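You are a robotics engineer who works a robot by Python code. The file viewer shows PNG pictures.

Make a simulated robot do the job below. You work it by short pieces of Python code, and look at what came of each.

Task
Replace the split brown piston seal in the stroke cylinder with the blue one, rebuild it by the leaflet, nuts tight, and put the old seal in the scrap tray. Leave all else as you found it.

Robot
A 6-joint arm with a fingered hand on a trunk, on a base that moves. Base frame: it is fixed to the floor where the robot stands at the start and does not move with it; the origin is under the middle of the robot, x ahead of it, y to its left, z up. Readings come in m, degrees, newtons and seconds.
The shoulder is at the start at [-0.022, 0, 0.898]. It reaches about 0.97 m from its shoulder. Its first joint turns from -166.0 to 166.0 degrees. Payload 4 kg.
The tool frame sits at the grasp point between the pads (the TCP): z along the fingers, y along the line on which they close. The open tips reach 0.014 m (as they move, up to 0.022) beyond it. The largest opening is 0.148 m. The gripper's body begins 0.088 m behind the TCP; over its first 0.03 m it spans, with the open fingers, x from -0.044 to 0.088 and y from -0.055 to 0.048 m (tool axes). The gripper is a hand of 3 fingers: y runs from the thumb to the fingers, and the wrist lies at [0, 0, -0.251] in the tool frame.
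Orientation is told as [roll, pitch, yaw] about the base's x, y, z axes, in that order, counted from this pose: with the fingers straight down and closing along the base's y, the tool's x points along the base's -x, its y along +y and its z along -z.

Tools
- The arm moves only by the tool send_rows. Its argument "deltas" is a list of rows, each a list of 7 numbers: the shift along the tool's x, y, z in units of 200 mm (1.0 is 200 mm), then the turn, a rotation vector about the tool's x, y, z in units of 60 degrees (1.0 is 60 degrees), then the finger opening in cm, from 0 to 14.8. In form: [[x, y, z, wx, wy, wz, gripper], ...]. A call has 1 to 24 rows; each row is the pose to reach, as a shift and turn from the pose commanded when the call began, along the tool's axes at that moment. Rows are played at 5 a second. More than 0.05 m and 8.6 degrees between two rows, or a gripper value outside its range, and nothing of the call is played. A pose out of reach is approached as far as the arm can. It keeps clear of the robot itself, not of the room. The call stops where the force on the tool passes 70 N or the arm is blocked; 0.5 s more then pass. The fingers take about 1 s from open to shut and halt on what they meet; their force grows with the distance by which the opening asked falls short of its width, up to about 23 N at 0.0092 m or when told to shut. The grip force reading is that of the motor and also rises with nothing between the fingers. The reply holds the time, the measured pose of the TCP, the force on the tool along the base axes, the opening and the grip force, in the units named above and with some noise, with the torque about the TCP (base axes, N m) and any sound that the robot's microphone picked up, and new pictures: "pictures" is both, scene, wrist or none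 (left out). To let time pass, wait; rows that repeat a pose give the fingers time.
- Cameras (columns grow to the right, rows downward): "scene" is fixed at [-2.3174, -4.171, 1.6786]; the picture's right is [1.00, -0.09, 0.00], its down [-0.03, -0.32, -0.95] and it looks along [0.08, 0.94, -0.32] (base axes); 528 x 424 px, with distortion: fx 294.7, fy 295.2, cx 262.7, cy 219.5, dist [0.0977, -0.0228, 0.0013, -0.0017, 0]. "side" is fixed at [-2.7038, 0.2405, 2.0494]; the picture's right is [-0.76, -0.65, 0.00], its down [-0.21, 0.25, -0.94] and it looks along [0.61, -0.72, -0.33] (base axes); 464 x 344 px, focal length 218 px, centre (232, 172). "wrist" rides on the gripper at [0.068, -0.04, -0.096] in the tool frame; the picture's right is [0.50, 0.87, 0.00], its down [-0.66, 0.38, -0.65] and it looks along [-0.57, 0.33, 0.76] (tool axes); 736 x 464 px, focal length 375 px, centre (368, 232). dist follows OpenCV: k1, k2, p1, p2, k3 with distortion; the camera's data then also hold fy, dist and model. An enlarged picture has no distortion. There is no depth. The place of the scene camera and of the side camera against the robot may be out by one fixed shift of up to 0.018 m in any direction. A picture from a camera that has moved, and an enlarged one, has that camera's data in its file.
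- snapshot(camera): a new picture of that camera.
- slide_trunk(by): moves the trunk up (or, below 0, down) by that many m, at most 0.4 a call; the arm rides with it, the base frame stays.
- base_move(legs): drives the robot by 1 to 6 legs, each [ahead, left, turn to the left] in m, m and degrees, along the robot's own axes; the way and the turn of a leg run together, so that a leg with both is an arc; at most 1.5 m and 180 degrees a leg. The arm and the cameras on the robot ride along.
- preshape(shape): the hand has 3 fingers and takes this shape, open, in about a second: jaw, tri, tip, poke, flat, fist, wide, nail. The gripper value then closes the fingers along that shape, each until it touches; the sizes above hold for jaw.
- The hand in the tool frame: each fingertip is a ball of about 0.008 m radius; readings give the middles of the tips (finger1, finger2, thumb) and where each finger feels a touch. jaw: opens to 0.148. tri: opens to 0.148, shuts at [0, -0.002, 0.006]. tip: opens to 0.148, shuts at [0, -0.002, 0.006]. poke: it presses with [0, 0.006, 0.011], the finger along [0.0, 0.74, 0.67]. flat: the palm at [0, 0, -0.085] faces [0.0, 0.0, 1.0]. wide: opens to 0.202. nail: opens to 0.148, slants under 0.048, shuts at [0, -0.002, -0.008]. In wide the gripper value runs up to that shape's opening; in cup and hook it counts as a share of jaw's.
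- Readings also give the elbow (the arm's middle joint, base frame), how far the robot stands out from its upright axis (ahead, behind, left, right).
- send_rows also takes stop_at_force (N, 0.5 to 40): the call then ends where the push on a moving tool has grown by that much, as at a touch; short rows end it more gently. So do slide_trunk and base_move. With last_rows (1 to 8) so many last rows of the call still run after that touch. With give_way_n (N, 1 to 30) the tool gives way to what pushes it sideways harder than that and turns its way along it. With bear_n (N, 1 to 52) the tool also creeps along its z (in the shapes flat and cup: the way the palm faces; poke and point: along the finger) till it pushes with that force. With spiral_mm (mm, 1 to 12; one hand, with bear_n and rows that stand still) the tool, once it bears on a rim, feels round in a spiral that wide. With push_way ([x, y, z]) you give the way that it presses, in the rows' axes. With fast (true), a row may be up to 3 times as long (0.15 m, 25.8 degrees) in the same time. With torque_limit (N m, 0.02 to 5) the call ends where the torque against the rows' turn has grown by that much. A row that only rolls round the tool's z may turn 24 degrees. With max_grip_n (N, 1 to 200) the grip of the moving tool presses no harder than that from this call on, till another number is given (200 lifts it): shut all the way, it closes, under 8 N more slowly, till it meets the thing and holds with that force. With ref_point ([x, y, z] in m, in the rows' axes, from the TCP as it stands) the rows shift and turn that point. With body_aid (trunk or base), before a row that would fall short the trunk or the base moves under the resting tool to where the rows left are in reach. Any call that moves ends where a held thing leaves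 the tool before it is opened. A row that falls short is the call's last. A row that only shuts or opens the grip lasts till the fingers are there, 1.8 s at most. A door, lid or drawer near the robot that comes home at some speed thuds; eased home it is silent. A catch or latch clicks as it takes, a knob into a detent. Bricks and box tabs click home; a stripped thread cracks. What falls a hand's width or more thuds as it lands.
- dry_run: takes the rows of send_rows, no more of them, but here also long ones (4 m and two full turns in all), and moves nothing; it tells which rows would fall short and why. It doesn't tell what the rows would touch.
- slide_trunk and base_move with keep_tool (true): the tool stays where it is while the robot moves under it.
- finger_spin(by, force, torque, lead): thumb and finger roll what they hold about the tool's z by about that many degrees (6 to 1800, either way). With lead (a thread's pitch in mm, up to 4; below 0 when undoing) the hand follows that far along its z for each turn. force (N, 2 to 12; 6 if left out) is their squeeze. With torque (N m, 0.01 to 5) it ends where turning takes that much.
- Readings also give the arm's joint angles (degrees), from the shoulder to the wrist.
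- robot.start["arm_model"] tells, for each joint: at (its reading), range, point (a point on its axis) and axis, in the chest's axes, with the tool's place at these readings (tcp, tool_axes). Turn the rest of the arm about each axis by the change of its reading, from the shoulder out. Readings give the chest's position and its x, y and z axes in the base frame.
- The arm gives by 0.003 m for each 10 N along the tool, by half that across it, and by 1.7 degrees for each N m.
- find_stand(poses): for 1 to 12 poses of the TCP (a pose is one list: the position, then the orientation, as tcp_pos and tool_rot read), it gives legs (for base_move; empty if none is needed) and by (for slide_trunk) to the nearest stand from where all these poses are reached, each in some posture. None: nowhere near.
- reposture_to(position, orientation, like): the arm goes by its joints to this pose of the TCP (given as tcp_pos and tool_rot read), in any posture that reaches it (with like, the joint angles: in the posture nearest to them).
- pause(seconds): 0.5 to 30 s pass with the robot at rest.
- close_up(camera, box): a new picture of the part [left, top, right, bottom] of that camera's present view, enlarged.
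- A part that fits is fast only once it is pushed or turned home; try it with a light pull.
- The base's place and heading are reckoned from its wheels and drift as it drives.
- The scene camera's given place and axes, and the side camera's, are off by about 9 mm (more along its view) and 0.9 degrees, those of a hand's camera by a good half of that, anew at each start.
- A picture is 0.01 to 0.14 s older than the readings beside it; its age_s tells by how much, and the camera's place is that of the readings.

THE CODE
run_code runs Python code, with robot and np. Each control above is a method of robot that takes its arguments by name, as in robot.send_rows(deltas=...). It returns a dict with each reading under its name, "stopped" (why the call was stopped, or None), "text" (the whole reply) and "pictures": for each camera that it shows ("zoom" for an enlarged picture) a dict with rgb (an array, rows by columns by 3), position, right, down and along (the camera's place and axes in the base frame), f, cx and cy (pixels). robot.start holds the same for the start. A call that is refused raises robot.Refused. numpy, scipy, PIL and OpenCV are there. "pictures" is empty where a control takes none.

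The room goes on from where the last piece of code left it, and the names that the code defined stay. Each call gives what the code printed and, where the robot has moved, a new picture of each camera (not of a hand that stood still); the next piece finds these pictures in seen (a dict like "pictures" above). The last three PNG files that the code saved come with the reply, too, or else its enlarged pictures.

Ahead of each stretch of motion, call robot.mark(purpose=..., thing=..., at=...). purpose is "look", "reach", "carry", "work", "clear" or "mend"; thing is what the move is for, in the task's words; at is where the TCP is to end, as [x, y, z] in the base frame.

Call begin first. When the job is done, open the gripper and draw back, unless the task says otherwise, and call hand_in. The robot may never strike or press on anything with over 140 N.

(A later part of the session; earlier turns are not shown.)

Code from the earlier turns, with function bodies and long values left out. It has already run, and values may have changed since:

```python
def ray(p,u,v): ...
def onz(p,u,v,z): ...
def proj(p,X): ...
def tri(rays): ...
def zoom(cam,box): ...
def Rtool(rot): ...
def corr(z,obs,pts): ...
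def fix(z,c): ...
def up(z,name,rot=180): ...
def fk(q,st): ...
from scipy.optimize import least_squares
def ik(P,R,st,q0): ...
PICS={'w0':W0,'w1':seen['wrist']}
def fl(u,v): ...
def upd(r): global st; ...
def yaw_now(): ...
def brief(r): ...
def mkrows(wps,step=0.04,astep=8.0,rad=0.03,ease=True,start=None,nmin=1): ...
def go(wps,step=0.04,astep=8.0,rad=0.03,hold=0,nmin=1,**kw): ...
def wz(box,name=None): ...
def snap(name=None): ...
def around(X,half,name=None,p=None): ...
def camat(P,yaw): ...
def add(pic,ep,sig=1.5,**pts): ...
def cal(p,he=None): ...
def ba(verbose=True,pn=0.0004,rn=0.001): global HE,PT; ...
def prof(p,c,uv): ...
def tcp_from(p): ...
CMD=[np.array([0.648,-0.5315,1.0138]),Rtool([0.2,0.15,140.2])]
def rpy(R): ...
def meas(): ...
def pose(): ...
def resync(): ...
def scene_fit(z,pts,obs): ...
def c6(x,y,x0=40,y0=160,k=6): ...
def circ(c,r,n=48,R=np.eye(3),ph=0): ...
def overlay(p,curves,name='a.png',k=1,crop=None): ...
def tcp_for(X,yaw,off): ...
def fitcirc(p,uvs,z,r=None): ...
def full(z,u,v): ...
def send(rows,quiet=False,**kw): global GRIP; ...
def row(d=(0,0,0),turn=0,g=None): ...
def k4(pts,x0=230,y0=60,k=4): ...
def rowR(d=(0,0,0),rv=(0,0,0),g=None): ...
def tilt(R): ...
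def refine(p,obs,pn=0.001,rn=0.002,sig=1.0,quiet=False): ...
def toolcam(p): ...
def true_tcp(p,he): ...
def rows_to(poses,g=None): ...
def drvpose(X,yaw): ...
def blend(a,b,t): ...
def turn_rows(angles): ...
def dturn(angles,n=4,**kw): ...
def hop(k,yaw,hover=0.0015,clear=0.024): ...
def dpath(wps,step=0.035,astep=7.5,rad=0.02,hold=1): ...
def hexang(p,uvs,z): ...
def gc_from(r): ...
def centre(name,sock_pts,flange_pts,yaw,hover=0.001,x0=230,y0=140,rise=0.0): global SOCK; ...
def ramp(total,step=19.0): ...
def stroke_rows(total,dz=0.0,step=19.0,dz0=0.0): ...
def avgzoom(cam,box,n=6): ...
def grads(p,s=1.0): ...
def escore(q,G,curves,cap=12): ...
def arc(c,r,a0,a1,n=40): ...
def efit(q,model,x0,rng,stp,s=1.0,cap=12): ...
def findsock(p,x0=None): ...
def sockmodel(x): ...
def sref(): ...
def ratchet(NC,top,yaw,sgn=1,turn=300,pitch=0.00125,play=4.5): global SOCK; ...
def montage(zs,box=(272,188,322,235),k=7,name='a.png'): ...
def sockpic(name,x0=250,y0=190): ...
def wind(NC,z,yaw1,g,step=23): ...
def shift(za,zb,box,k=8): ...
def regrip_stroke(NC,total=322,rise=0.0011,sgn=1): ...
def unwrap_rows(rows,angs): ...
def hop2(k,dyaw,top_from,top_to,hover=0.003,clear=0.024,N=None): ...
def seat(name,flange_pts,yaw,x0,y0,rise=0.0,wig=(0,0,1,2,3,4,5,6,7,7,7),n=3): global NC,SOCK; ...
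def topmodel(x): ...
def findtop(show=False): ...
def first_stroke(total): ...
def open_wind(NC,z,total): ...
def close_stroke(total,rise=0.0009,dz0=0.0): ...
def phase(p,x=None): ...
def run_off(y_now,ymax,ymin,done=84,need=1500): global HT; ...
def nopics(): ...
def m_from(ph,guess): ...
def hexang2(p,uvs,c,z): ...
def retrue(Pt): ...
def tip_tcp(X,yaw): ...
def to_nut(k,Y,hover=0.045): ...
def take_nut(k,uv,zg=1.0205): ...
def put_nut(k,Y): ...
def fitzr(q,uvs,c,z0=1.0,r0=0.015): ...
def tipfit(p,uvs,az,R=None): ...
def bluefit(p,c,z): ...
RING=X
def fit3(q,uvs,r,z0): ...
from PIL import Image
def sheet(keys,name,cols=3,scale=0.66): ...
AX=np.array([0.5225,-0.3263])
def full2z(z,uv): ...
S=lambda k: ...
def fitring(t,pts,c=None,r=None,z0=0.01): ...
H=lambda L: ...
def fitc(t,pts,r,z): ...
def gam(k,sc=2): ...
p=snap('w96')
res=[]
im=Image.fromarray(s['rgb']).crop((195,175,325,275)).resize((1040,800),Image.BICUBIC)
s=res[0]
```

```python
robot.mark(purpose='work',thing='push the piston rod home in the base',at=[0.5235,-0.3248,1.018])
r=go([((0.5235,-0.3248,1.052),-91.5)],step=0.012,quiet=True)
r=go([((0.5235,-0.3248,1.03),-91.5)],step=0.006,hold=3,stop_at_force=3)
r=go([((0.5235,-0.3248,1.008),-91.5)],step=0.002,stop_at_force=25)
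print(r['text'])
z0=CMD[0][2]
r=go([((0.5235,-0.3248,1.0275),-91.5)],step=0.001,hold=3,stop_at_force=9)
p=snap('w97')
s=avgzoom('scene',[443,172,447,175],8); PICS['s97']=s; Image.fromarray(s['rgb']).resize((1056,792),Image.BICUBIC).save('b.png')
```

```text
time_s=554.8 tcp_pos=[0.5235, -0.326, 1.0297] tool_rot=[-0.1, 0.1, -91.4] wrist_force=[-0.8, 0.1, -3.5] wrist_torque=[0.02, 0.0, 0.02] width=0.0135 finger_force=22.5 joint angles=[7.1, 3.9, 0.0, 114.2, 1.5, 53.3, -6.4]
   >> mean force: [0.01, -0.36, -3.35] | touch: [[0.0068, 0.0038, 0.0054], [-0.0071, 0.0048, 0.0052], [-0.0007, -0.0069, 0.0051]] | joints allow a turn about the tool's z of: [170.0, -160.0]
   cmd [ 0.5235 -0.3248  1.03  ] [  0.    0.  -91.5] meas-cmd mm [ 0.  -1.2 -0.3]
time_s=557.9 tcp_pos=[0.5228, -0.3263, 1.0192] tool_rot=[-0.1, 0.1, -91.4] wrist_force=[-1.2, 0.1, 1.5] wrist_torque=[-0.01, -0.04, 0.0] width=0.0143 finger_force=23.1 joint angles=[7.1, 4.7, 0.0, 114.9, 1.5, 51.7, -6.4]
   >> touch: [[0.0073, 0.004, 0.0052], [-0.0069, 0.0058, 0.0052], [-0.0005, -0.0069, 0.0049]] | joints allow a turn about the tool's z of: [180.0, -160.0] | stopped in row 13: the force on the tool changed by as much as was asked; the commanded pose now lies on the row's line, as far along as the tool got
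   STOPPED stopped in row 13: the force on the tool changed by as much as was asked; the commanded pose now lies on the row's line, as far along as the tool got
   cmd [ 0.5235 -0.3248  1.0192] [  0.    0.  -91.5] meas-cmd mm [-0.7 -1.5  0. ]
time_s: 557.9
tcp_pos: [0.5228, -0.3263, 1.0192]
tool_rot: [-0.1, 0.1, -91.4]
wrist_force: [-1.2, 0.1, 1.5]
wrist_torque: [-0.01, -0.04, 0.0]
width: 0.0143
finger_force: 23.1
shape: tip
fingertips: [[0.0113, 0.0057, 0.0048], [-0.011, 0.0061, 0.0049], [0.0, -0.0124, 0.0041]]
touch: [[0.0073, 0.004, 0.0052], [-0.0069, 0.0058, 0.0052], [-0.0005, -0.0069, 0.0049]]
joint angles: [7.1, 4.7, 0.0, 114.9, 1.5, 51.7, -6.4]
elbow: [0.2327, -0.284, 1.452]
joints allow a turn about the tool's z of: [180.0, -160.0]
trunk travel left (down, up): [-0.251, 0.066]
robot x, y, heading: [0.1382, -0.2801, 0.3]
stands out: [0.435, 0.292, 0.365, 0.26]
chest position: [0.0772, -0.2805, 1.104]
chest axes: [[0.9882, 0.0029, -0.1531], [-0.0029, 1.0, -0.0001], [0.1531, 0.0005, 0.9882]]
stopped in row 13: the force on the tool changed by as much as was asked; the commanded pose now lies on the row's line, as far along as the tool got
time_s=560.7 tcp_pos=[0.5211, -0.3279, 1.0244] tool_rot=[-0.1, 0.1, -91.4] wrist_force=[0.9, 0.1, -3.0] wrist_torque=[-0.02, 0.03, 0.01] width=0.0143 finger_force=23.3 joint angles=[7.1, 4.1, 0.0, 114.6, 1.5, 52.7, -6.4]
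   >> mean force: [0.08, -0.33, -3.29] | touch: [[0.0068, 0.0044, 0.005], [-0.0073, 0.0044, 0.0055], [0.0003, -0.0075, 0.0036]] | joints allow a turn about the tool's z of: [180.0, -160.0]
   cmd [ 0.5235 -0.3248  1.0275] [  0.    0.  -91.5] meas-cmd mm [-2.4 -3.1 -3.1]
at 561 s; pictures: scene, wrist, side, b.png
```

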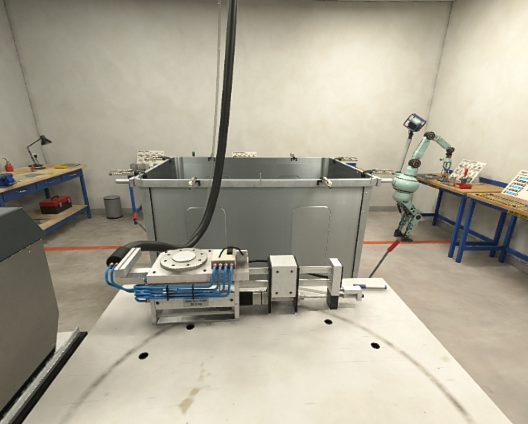

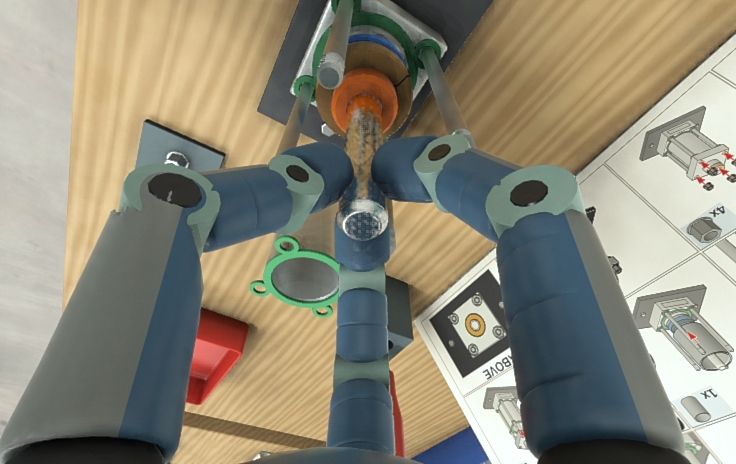

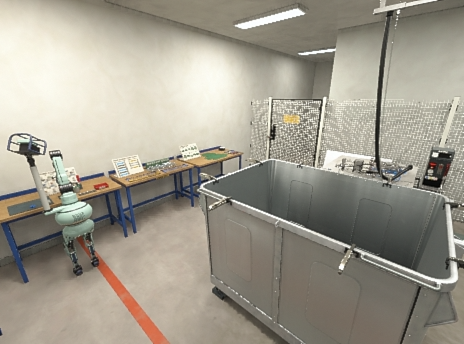

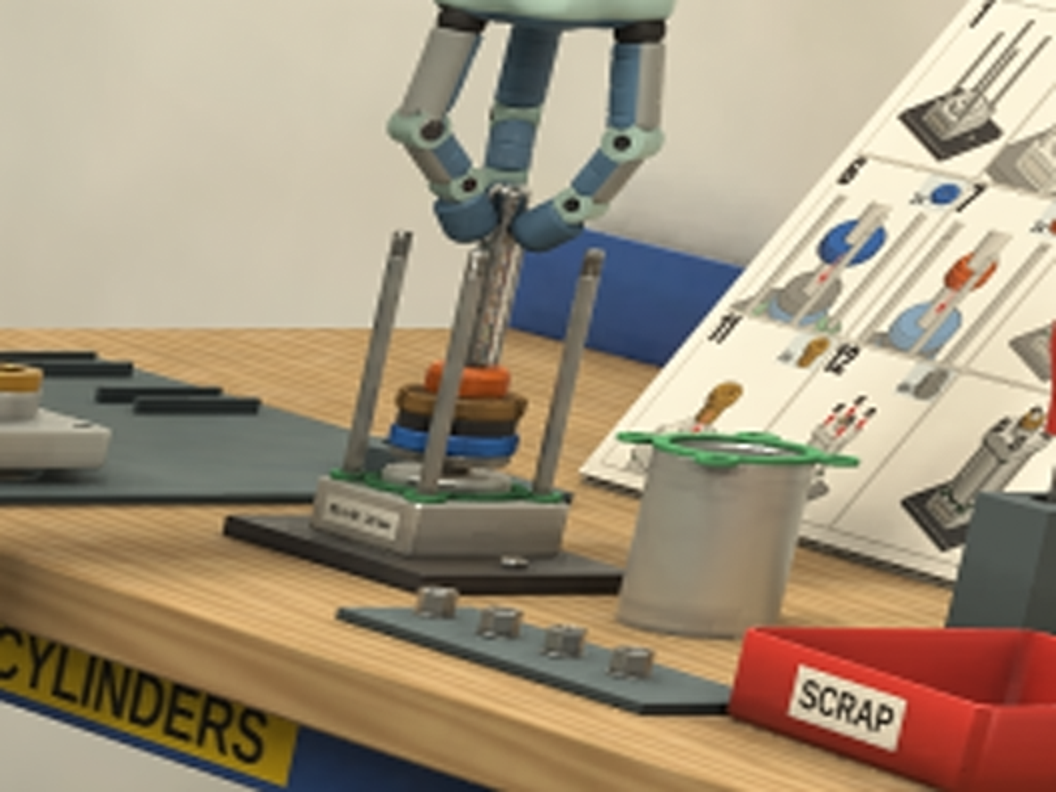

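```python
robot.mark(purpose='carry',thing='piston rod to its ring stand',at=[0.638,-0.1388,0.997])
r=go([((0.5235,-0.3248,1.165),-91.5),((0.60,-0.20,1.165),-91.5),((0.638,-0.1388,1.10),-91.5),((0.638,-0.1388,1.02),-91.5)],step=0.03,rad=0.02,hold=1)
PICS['w98']=snap()
r=go([((0.638,-0.1388,0.99),-91.5)],step=0.004,stop_at_force=4)
p=snap('w99'); Image.fromarray(p['rgb']).save('a.png')
```

```text
time_s=564.6 tcp_pos=[0.6363, -0.14, 1.0173] tool_rot=[-0.2, 0.0, -91.4] wrist_force=[-0.5, -0.4, -3.2] wrist_torque=[-0.01, 0.03, 0.0] width=0.0143 finger_force=22.7 joint angles=[-15.5, 22.6, 0.0, 87.5, -2.5, 61.6, 18.1]
   >> touch: [[0.0071, 0.0035, 0.0046], [-0.0069, 0.0035, 0.0045], [0.0001, -0.0075, 0.0044]] | joints allow a turn about the tool's z of: [150.0, -190.0]
   cmd [ 0.638  -0.1388  1.02  ] [  0.    0.  -91.5] meas-cmd mm [-1.7 -1.2 -2.7]
time_s=566.8 tcp_pos=[0.6357, -0.1414, 0.9962] tool_rot=[-0.1, 0.0, -91.4] wrist_force=[-0.5, 0.3, -2.2] wrist_torque=[-0.01, 0.0, -0.01] width=0.0143 finger_force=23.7 joint angles=[-15.4, 24.0, 0.0, 89.1, -2.5, 58.5, 18.1]
   >> touch: [[0.0072, 0.0048, 0.0054], [-0.0068, 0.0034, 0.0053], [0.0003, -0.0069, 0.0053]] | joints allow a turn about the tool's z of: [150.0, -190.0] | stopped in row 9: the force on the tool changed by as much as was asked; the commanded pose now lies on the row's line, as far along as the tool got
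   STOPPED stopped in row 9: the force on the tool changed by as much as was asked; the commanded pose now lies on the row's line, as far along as the tool got
   cmd [ 0.638  -0.1388  0.9963] [  0.    0.  -91.5] meas-cmd mm [-2.3 -2.6 -0.1]
at 567 s; pictures: scene, wrist, side, a.png
```

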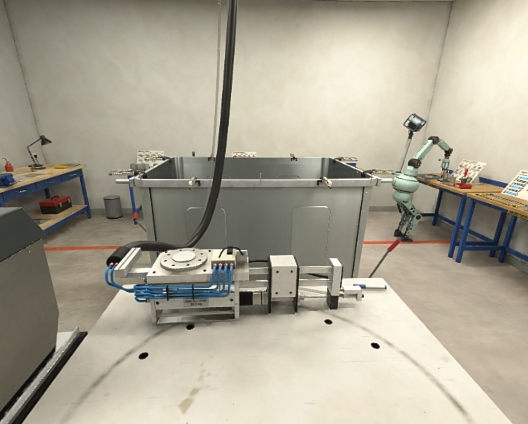

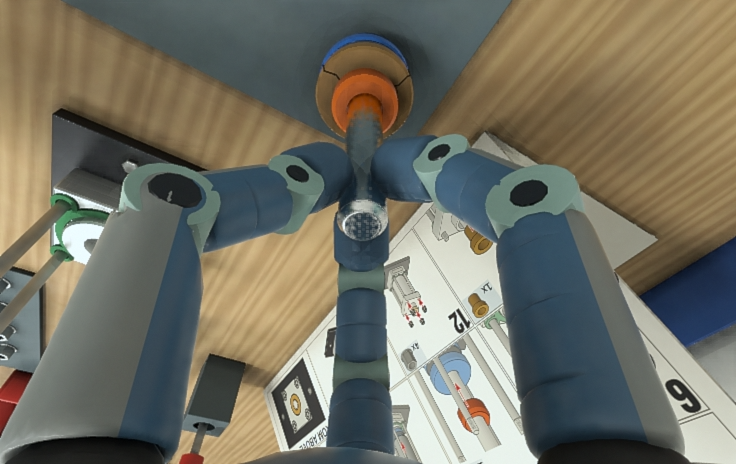

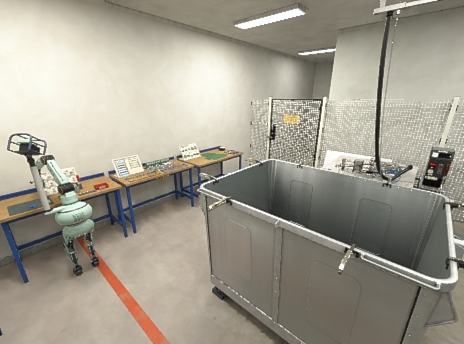

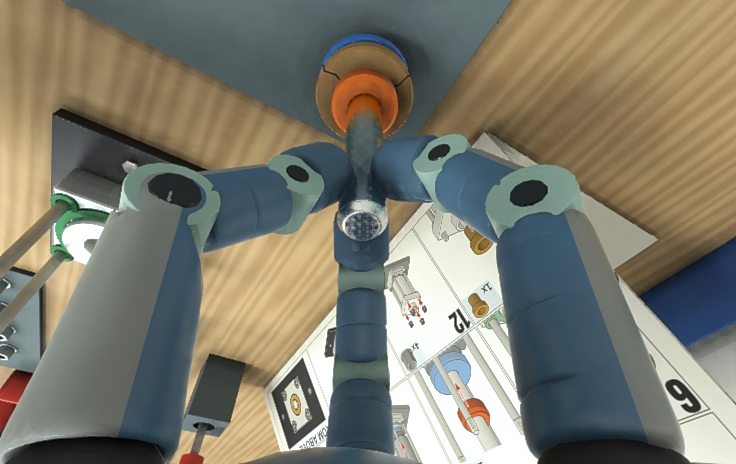

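```python
robot.mark(purpose='reach',thing='orange bumper',at=[0.638,-0.1388,0.922])
r=upd(robot.preshape(shape='nail')); GRIP=14.8; brief(r); print(r['fingertips'])
r=go([((0.638,-0.1388,0.965),-91.5,7.0),((0.638,-0.1388,0.936),-91.5,4.2)],step=0.012,hold=4)
print(r['fingertips'])
p=snap('w100'); Image.fromarray(p['rgb']).save('a.png')
z=wz([240,60,490,230],'z100'); Image.fromarray(gam('z100')).save('b.png')
```

```text
time_s=567.7 tcp_pos=[0.6357, -0.1414, 0.9962] tool_rot=[-0.1, 0.0, -91.4] wrist_force=[0.2, 0.2, -0.1] wrist_torque=[0.01, 0.0, 0.04] width=0.1378 finger_force=0.1 joint angles=[-15.4, 24.0, 0.0, 89.1, -2.6, 58.5, 18.2]
[[0.0654, 0.0383, 0.0079], [-0.068, 0.0403, 0.0076], [0.0001, -0.0775, 0.0086]]
time_s=570.5 tcp_pos=[0.6369, -0.1409, 0.9349] tool_rot=[-0.1, 0.0, -91.4] wrist_force=[0.0, 0.4, -0.5] wrist_torque=[-0.04, 0.01, -0.01] width=0.0401 finger_force=0.2 joint angles=[-15.1, 28.6, 0.0, 92.2, -2.8, 50.8, 18.3]
   >> mean force: [0.0, 0.08, -0.13] | joints allow a turn about the tool's z of: [150.0, -190.0]
   cmd [ 0.638  -0.1388  0.936 ] [  0.    0.  -91.5] meas-cmd mm [-1.1 -2.1 -1.1]
[[0.0235, 0.014, -0.0079], [-0.0236, 0.014, -0.0078], [0.0, -0.029, -0.0078]]
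at 570 s; pictures: scene, wrist, side, a.png, b.png
```

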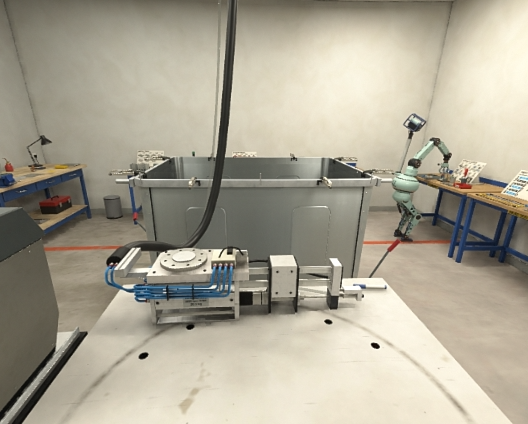

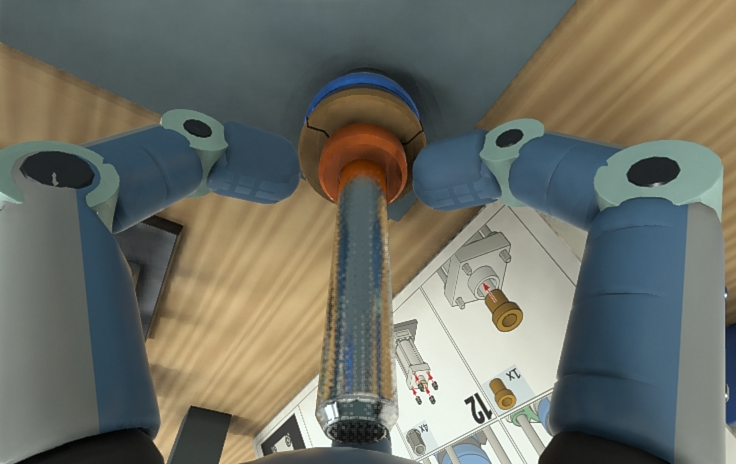

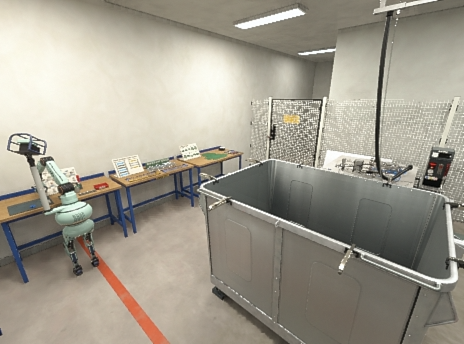

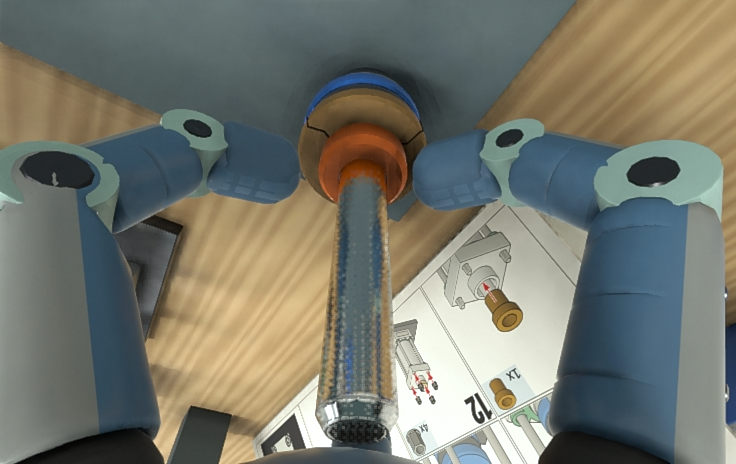

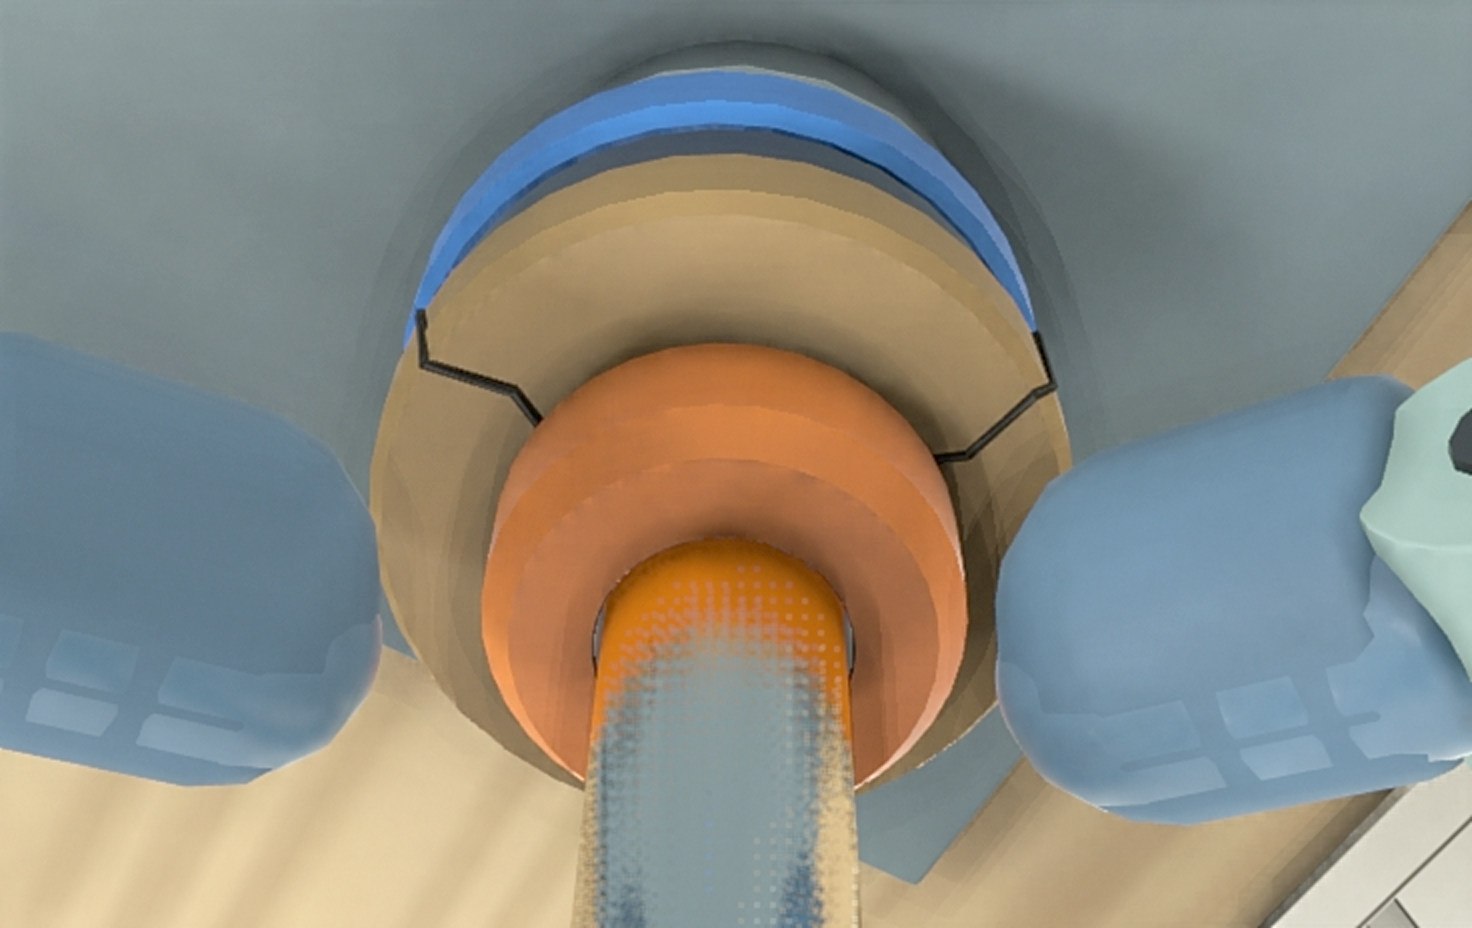

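```python
robot.mark(purpose='reach',thing='split brown piston seal',at=[0.638,-0.1388,0.92])
r=upd(robot.preshape(shape='flat')); print(r['text'])
p=snap('w101'); Image.fromarray(p['rgb']).save('a.png')
```

```text
time_s: 571.4
tcp_pos: [0.6383, -0.1403, 0.9398]
tool_rot: [0.7, 0.1, -91.4]
wrist_force: [1.6, -0.1, 12.4]
wrist_torque: [-0.11, -0.28, 0.0]
width: 0.0001
finger_force: 0.0
shape: flat
fingertips: [[0.0192, 0.0186, 0.0159], [-0.0224, 0.0154, 0.0159], [0.0002, 0.0291, -0.0067]]
touch: [[0.0197, 0.0161, 0.0206], [-0.0187, 0.0133, 0.0198], [-0.0002, 0.0341, -0.0037]]
joint angles: [-15.2, 28.1, 0.0, 92.2, -3.1, 50.7, 18.5]
elbow: [0.3544, -0.2225, 1.3779]
trunk travel left (down, up): [-0.251, 0.066]
robot x, y, heading: [0.1383, -0.2801, 0.3]
stands out: [0.553, 0.292, 0.365, 0.26]
chest position: [0.0775, -0.2808, 1.1042]
chest axes: [[0.9882, 0.0028, -0.153], [-0.0028, 1.0, 0.0002], [0.153, 0.0002, 0.9882]]
at 571 s; pictures: scene, wrist, side, a.png
```

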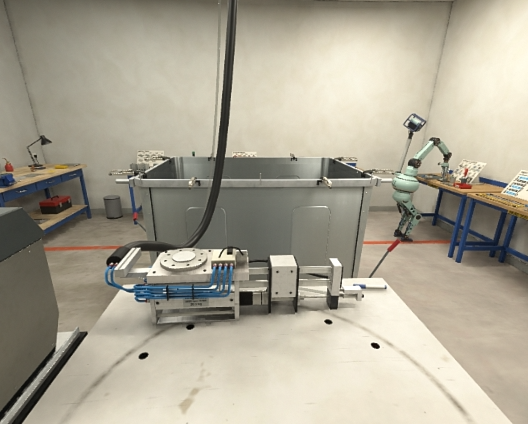

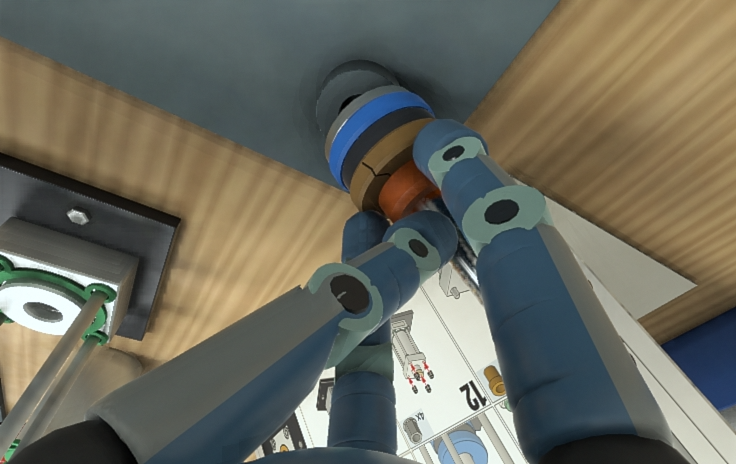

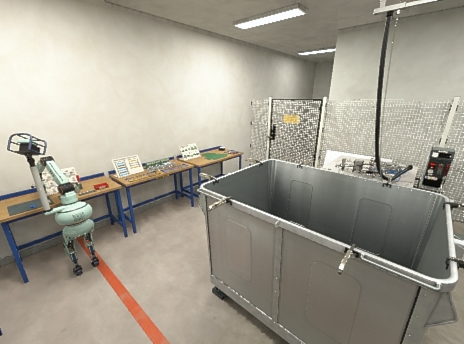

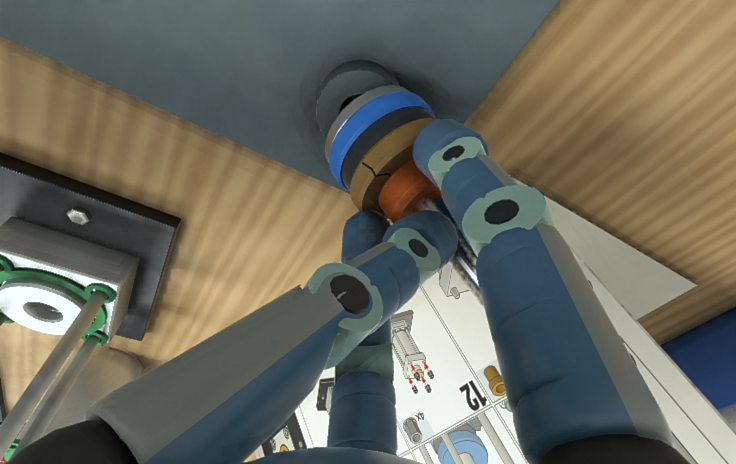

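```python
p=snap('w102')
z=wz([290,45,500,230],'z102'); Image.fromarray(gam('z102')).save('a.png')
z=wz([400,170,540,330],'z102b'); Image.fromarray(gam('z102b')).save('c.png')
s=avgzoom('scene',[443,170,447,173],8); PICS['s102']=s; Image.fromarray(s['rgb']).resize((1056,850),Image.BICUBIC).save('b.png')
print(PICS['z102']['f'],PICS['z102']['cx'],PICS['z102']['cy'])
```

```text
940.0 300.3 469.0
at 571 s; pictures: a.png, c.png, b.png
```

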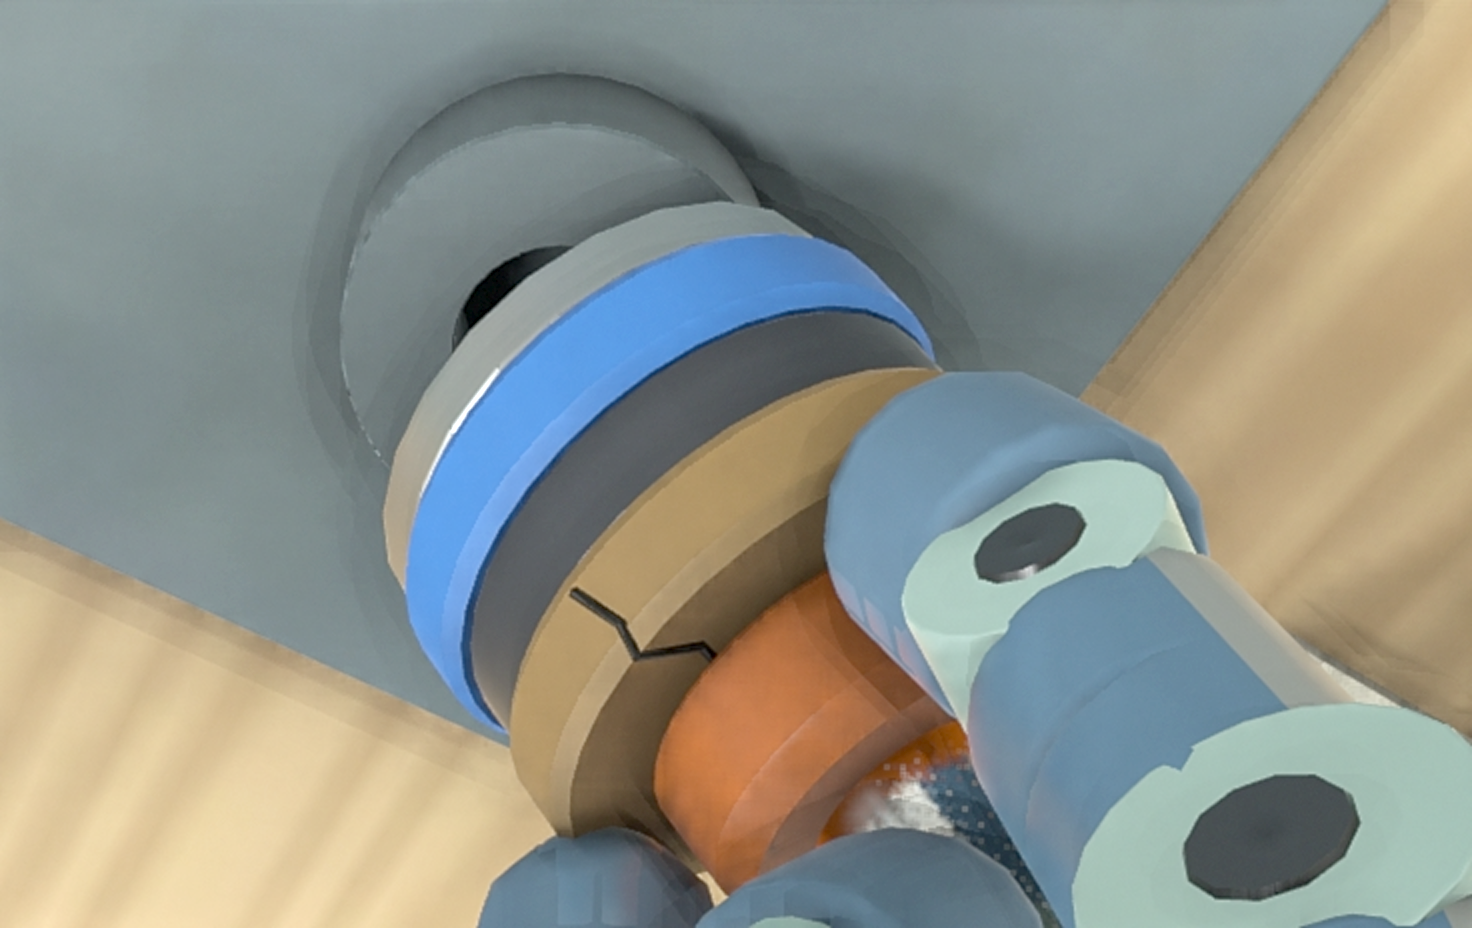

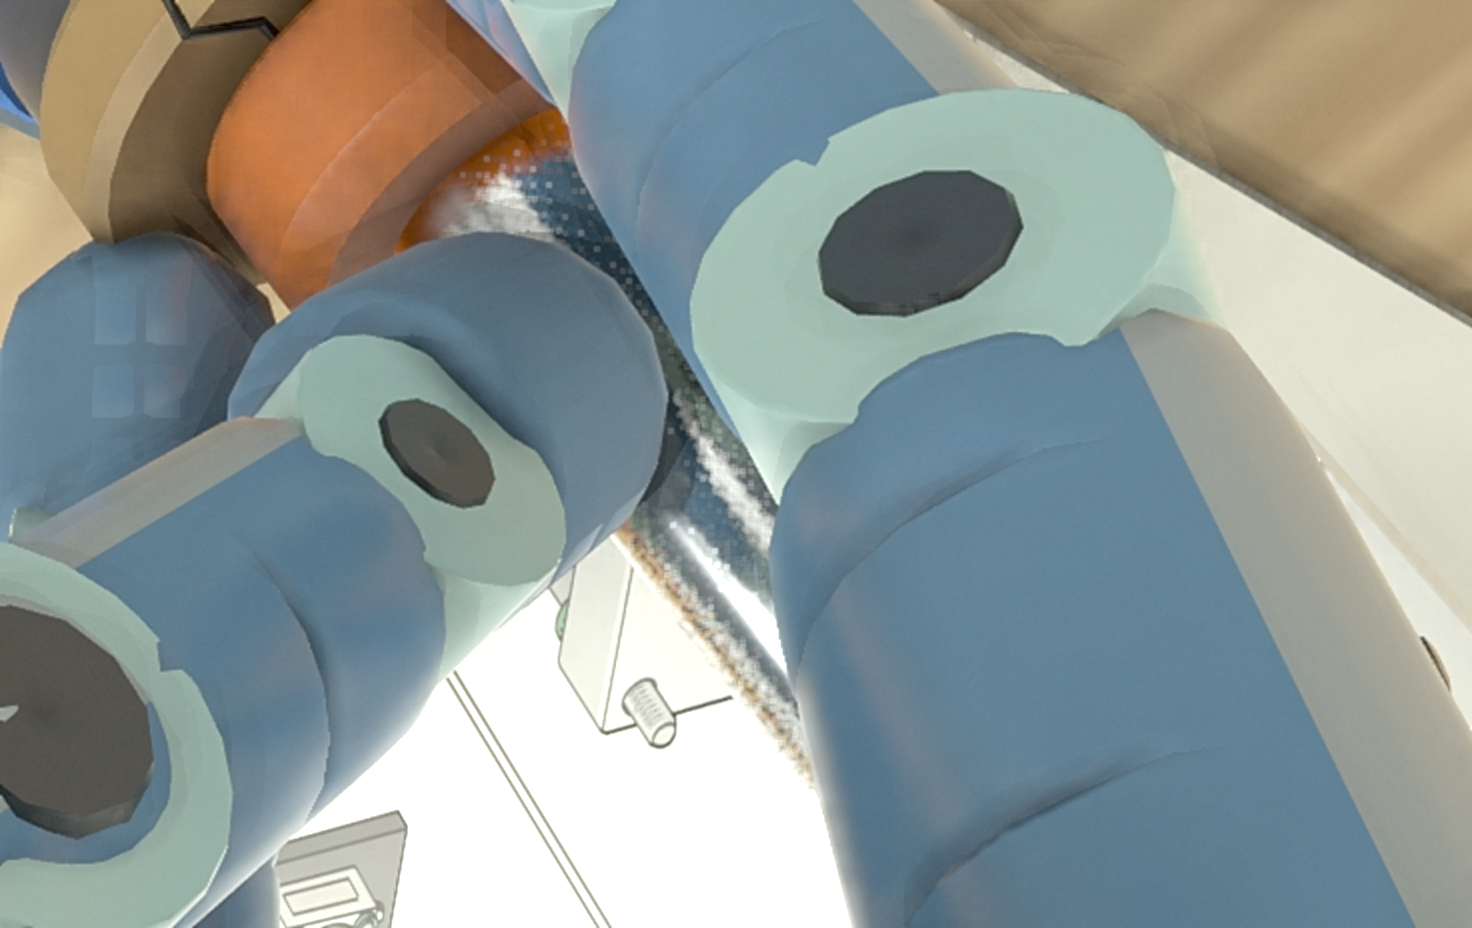

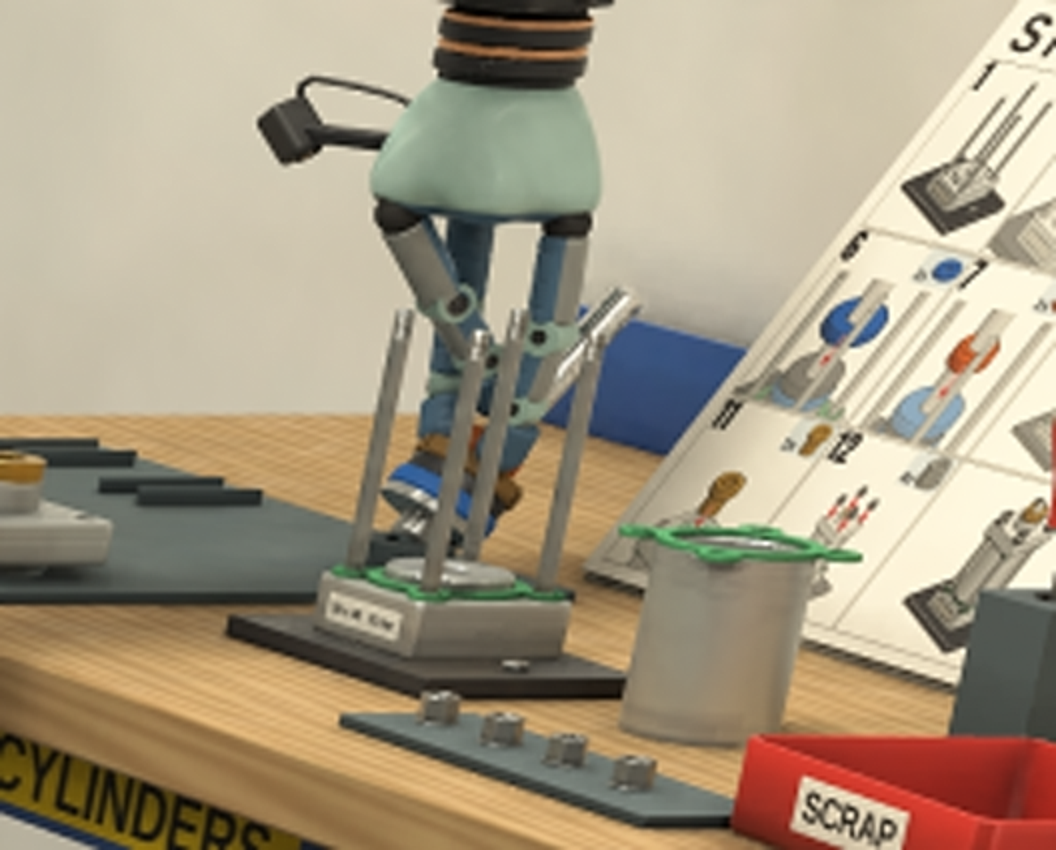

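```python
t=toolcam(PICS['z102'])
C={'blue_up':(H([(470,690),(465,620),(510,520),(600,415),(720,335),(830,308),(900,325)]),0.0228,0.0125),
'blue_lo':(H([(408,590),(430,485),(500,370),(600,290),(700,242),(790,235)]),0.0243,0.0055),
'br_lo':(H([(510,720),(530,640),(600,540),(720,430),(850,375),(930,368)]),0.0243,0.0225),
'br_ch':(H([(548,790),(570,710),(630,630),(720,540),(830,478)]),0.0243,0.0285),
'fl':(H([(385,510),(420,400),(500,305),(600,235),(700,203),(760,208)]),0.0229,0.0),
'b_ch':(H([(718,850),(770,760),(860,685)]),0.016,0.0395)}
def axis(a,b): 
    n=np.array([np.sin(b),np.sin(a)*np.cos(b),-np.cos(a)*np.cos(b)]); return n
def f(x):
    O=x[:3]; n=axis(x[3],x[4]); out=[]
    for i,(k,(pts,r,s)) in enumerate(C.items()):
        ds=x[5+i]; c=O+n*(s+ds)
        for uv in pts:
            o,d=ray(t,*uv); X=o+d*((c-o)@n)/(d@n); out.append(np.linalg.norm(X-c)-r)
        out.append(ds*(0.3 if k!='fl' else 10))
    return np.array(out)*1000
o=least_squares(f,np.r_[0,0.004,0.05,0.55,0,np.zeros(6)],x_scale=np.r_[[0.001]*3,0.02,0.02,[0.001]*6])
print((o.x[:3]*1000).round(1),np.degrees(o.x[3:5]).round(1),(o.x[5:]*1000).round(1),np.abs(o.fun).max())
O=o.x[:3]; n=axis(*o.x[3:5])
Pm,Rm=meas(); print('meas',Pm,rpy(Rm))
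stp=H([(342,330),(365,230),(440,152),(550,123),(660,145),(725,200),(380,455)])
for zz in (0.058,0.061,0.064): print(zz,fitc(t,stp,0.019,zz))
print('base: flange centre',Pm+Rm@O,'axis',Rm@n, 'RING',RING)
Rn=np.stack([np.cross([0,1,0],n)/np.linalg.norm(np.cross([0,1,0],n)),np.zeros(3),n],1); Rn[:,1]=np.cross(n,Rn[:,0])
overlay(t,[circ(O+n*(s+o.x[5+i]),r,R=Rn) for i,(k,(pts,r,s)) in enumerate(C.items())],'a.png',k=2)
```

```text
[ 1.9  3.7 49.9] [33.1  1.2] [ 1.3  0.6  0.3  1.4 -0.   0.4] 0.6326712023986096
meas [ 0.6383 -0.1403  0.9398] [  0.7   0.1 -91.4]
0.058 (array([ 3.5 , -4.57, 18.67]), np.float64(0.22))
0.061 (array([ 2.32, -3.98, 19.03]), np.float64(0.23))
0.064 (array([ 1.14, -3.4 , 19.4 ]), np.float64(0.23))
base: flange centre [ 0.6427 -0.1384  0.89  ] axis [0.5358 0.0062 0.8443] RING [ 0.6361 -0.1401  0.8759]
at 571 s; pictures: a.png
```

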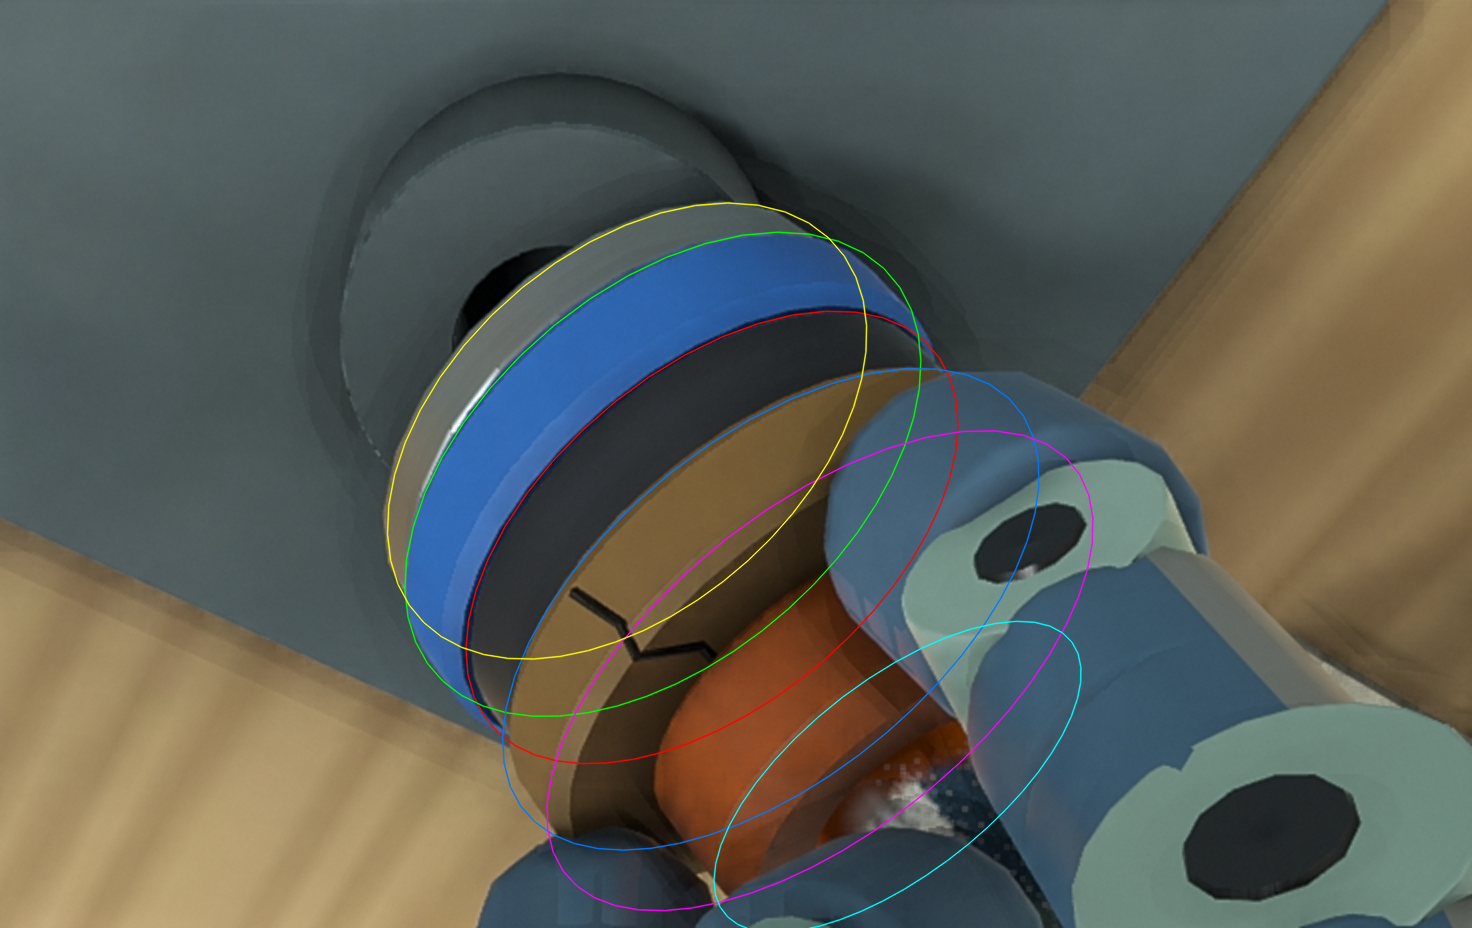

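```python
robot.mark(purpose='mend',thing='piston rod upright in its stand',at=[0.622,-0.139,0.93])
rows=[[0,0,0,-a/60.,0,0,GRIP] for a in (2,4.5,7.5,10.5,13.5,16)]
r=send(rows,ref_point=[0,0.0135,0.061],stop_at_force=25)
print(r['fingertips'])
p=snap('w103'); Image.fromarray(p['rgb']).save('a.png')
s=avgzoom('scene',[443,170,447,173],8); PICS['s103']=s; Image.fromarray(s['rgb']).resize((1056,850),Image.BICUBIC).save('b.png')
```

```text
time_s=573.0 tcp_pos=[0.6215, -0.1384, 0.9366] tool_rot=[17.0, 0.2, -91.2] wrist_force=[2.3, 0.4, 15.7] wrist_torque=[-0.01, -0.59, 0.06] width=0.0001 finger_force=0.0 joint angles=[-18.3, 19.6, 0.0, 111.2, -18.7, 25.8, 34.8]
   >> touch: [[0.0212, 0.0147, 0.0227], [-0.0183, 0.0087, 0.0206], [0.0008, 0.0356, -0.0027]] | joints allow a turn about the tool's z of: [140.0, -200.0]
   cmd [ 0.6217 -0.1384  0.9299] [ 16.    0.  -91.5] meas-cmd mm [-0.2 -0.   6.7]
[[0.0173, 0.0138, 0.0152], [-0.0198, 0.0107, 0.0163], [-0.0002, 0.0331, -0.0106]]
at 573 s; pictures: scene, wrist, side, a.png, b.png
```

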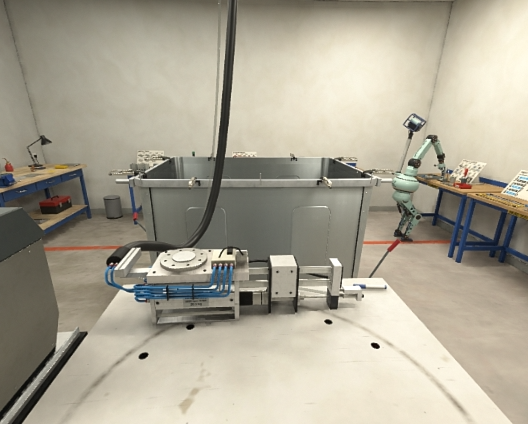

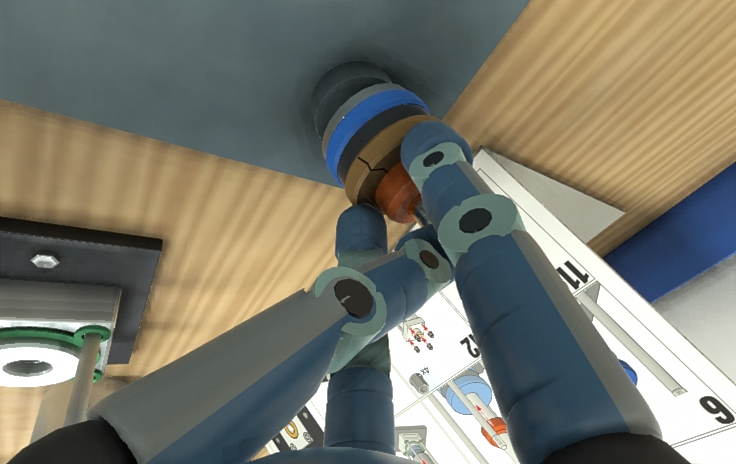

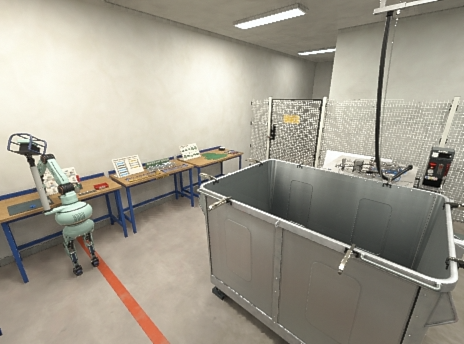

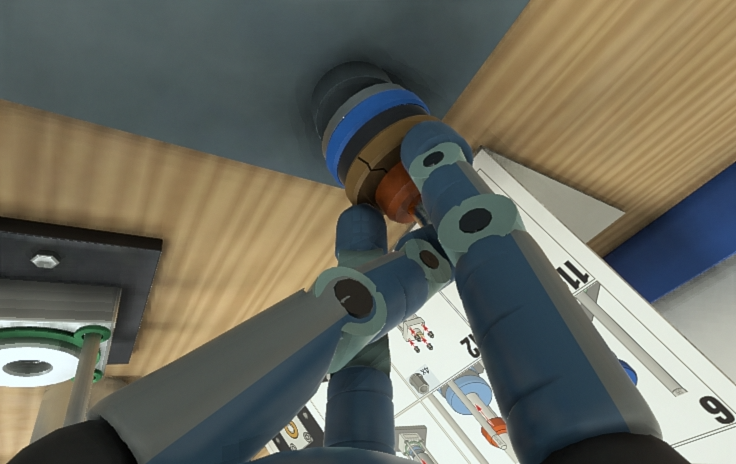

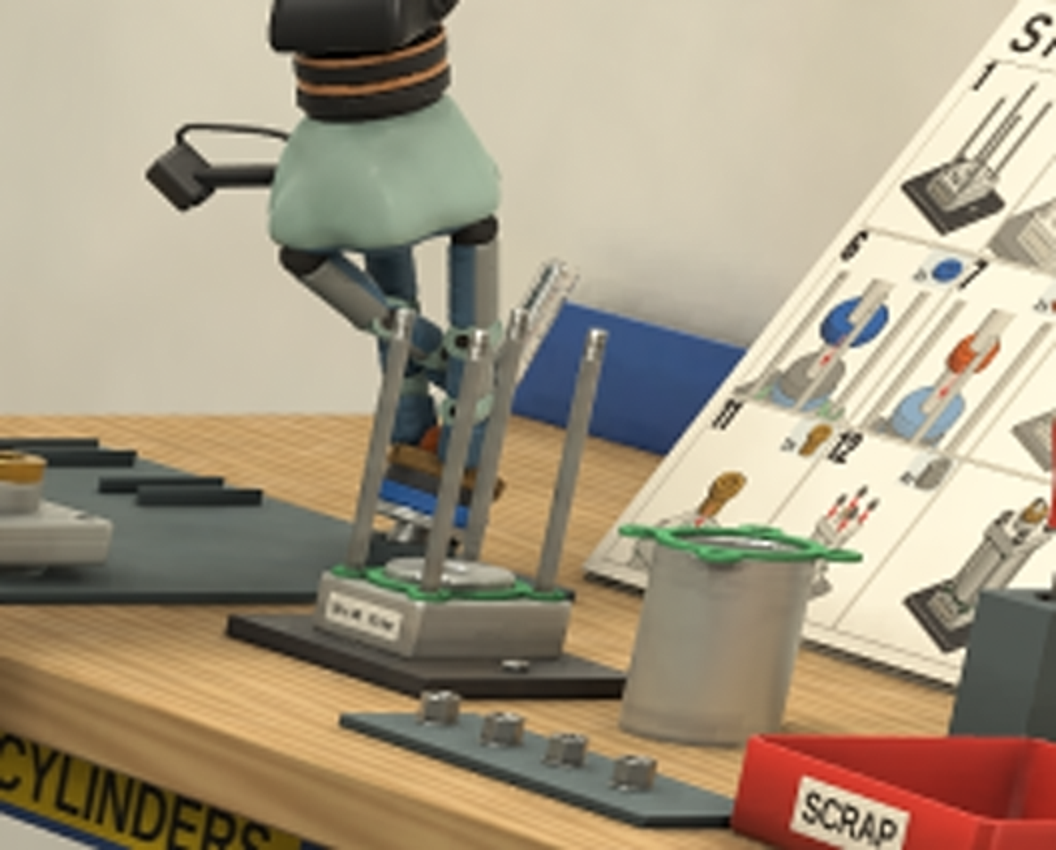

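```python
up=CMD[1].T@np.array([-0.002,0,0.002])/0.2
rows=[list(up*a/14)+[-a/60.,0,0,GRIP] for a in (2,5,8,11,14)]
rows=[[float(x) for x in r_] for r_ in rows]
d=robot.dry_run(deltas=rows,ref_point=[0,0.0135,0.061]) if False else None
try: print(robot.dry_run(deltas=rows)['text'])
except Exception as e: print(e)
r=send(rows,ref_point=[0,0.0135,0.061],stop_at_force=20)
print(r['fingertips'])
p=snap('w104'); Image.fromarray(p['rgb']).save('a.png')
s=avgzoom('scene',[443,170,447,173],8); PICS['s104']=s; Image.fromarray(s['rgb']).resize((1056,850),Image.BICUBIC).save('b.png')
```

```text
every row is in reach
fingertips at the last pose, as now bent (base frame): [[0.639, -0.122, 0.924], [0.635, -0.16, 0.923], [0.642, -0.14, 0.956]]
time_s=574.5 tcp_pos=[0.6032, -0.1385, 0.9245] tool_rot=[30.2, 0.3, -91.1] wrist_force=[-4.8, 1.4, 5.2] wrist_torque=[0.01, -0.07, 0.02] width=0.1421 finger_force=0.0 joint angles=[-21.5, 16.8, 0.0, 125.2, -85.4, 13.8, 103.6]
   >> touch: [[-0.006, 0.0045, 0.0134], -, [0.0, 0.0426, -0.0107]] | joints allow a turn about the tool's z of: [70.0, -280.0]
   cmd [ 0.6073 -0.138   0.9231] [ 30.    0.  -91.5] meas-cmd mm [-4.1 -0.5  1.4]
[[-0.0061, 0.008, 0.006], [-0.0113, -0.0036, 0.0115], [0.0, 0.0384, -0.0158]]
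at 575 s; pictures: scene, wrist, side, a.png, b.png
```

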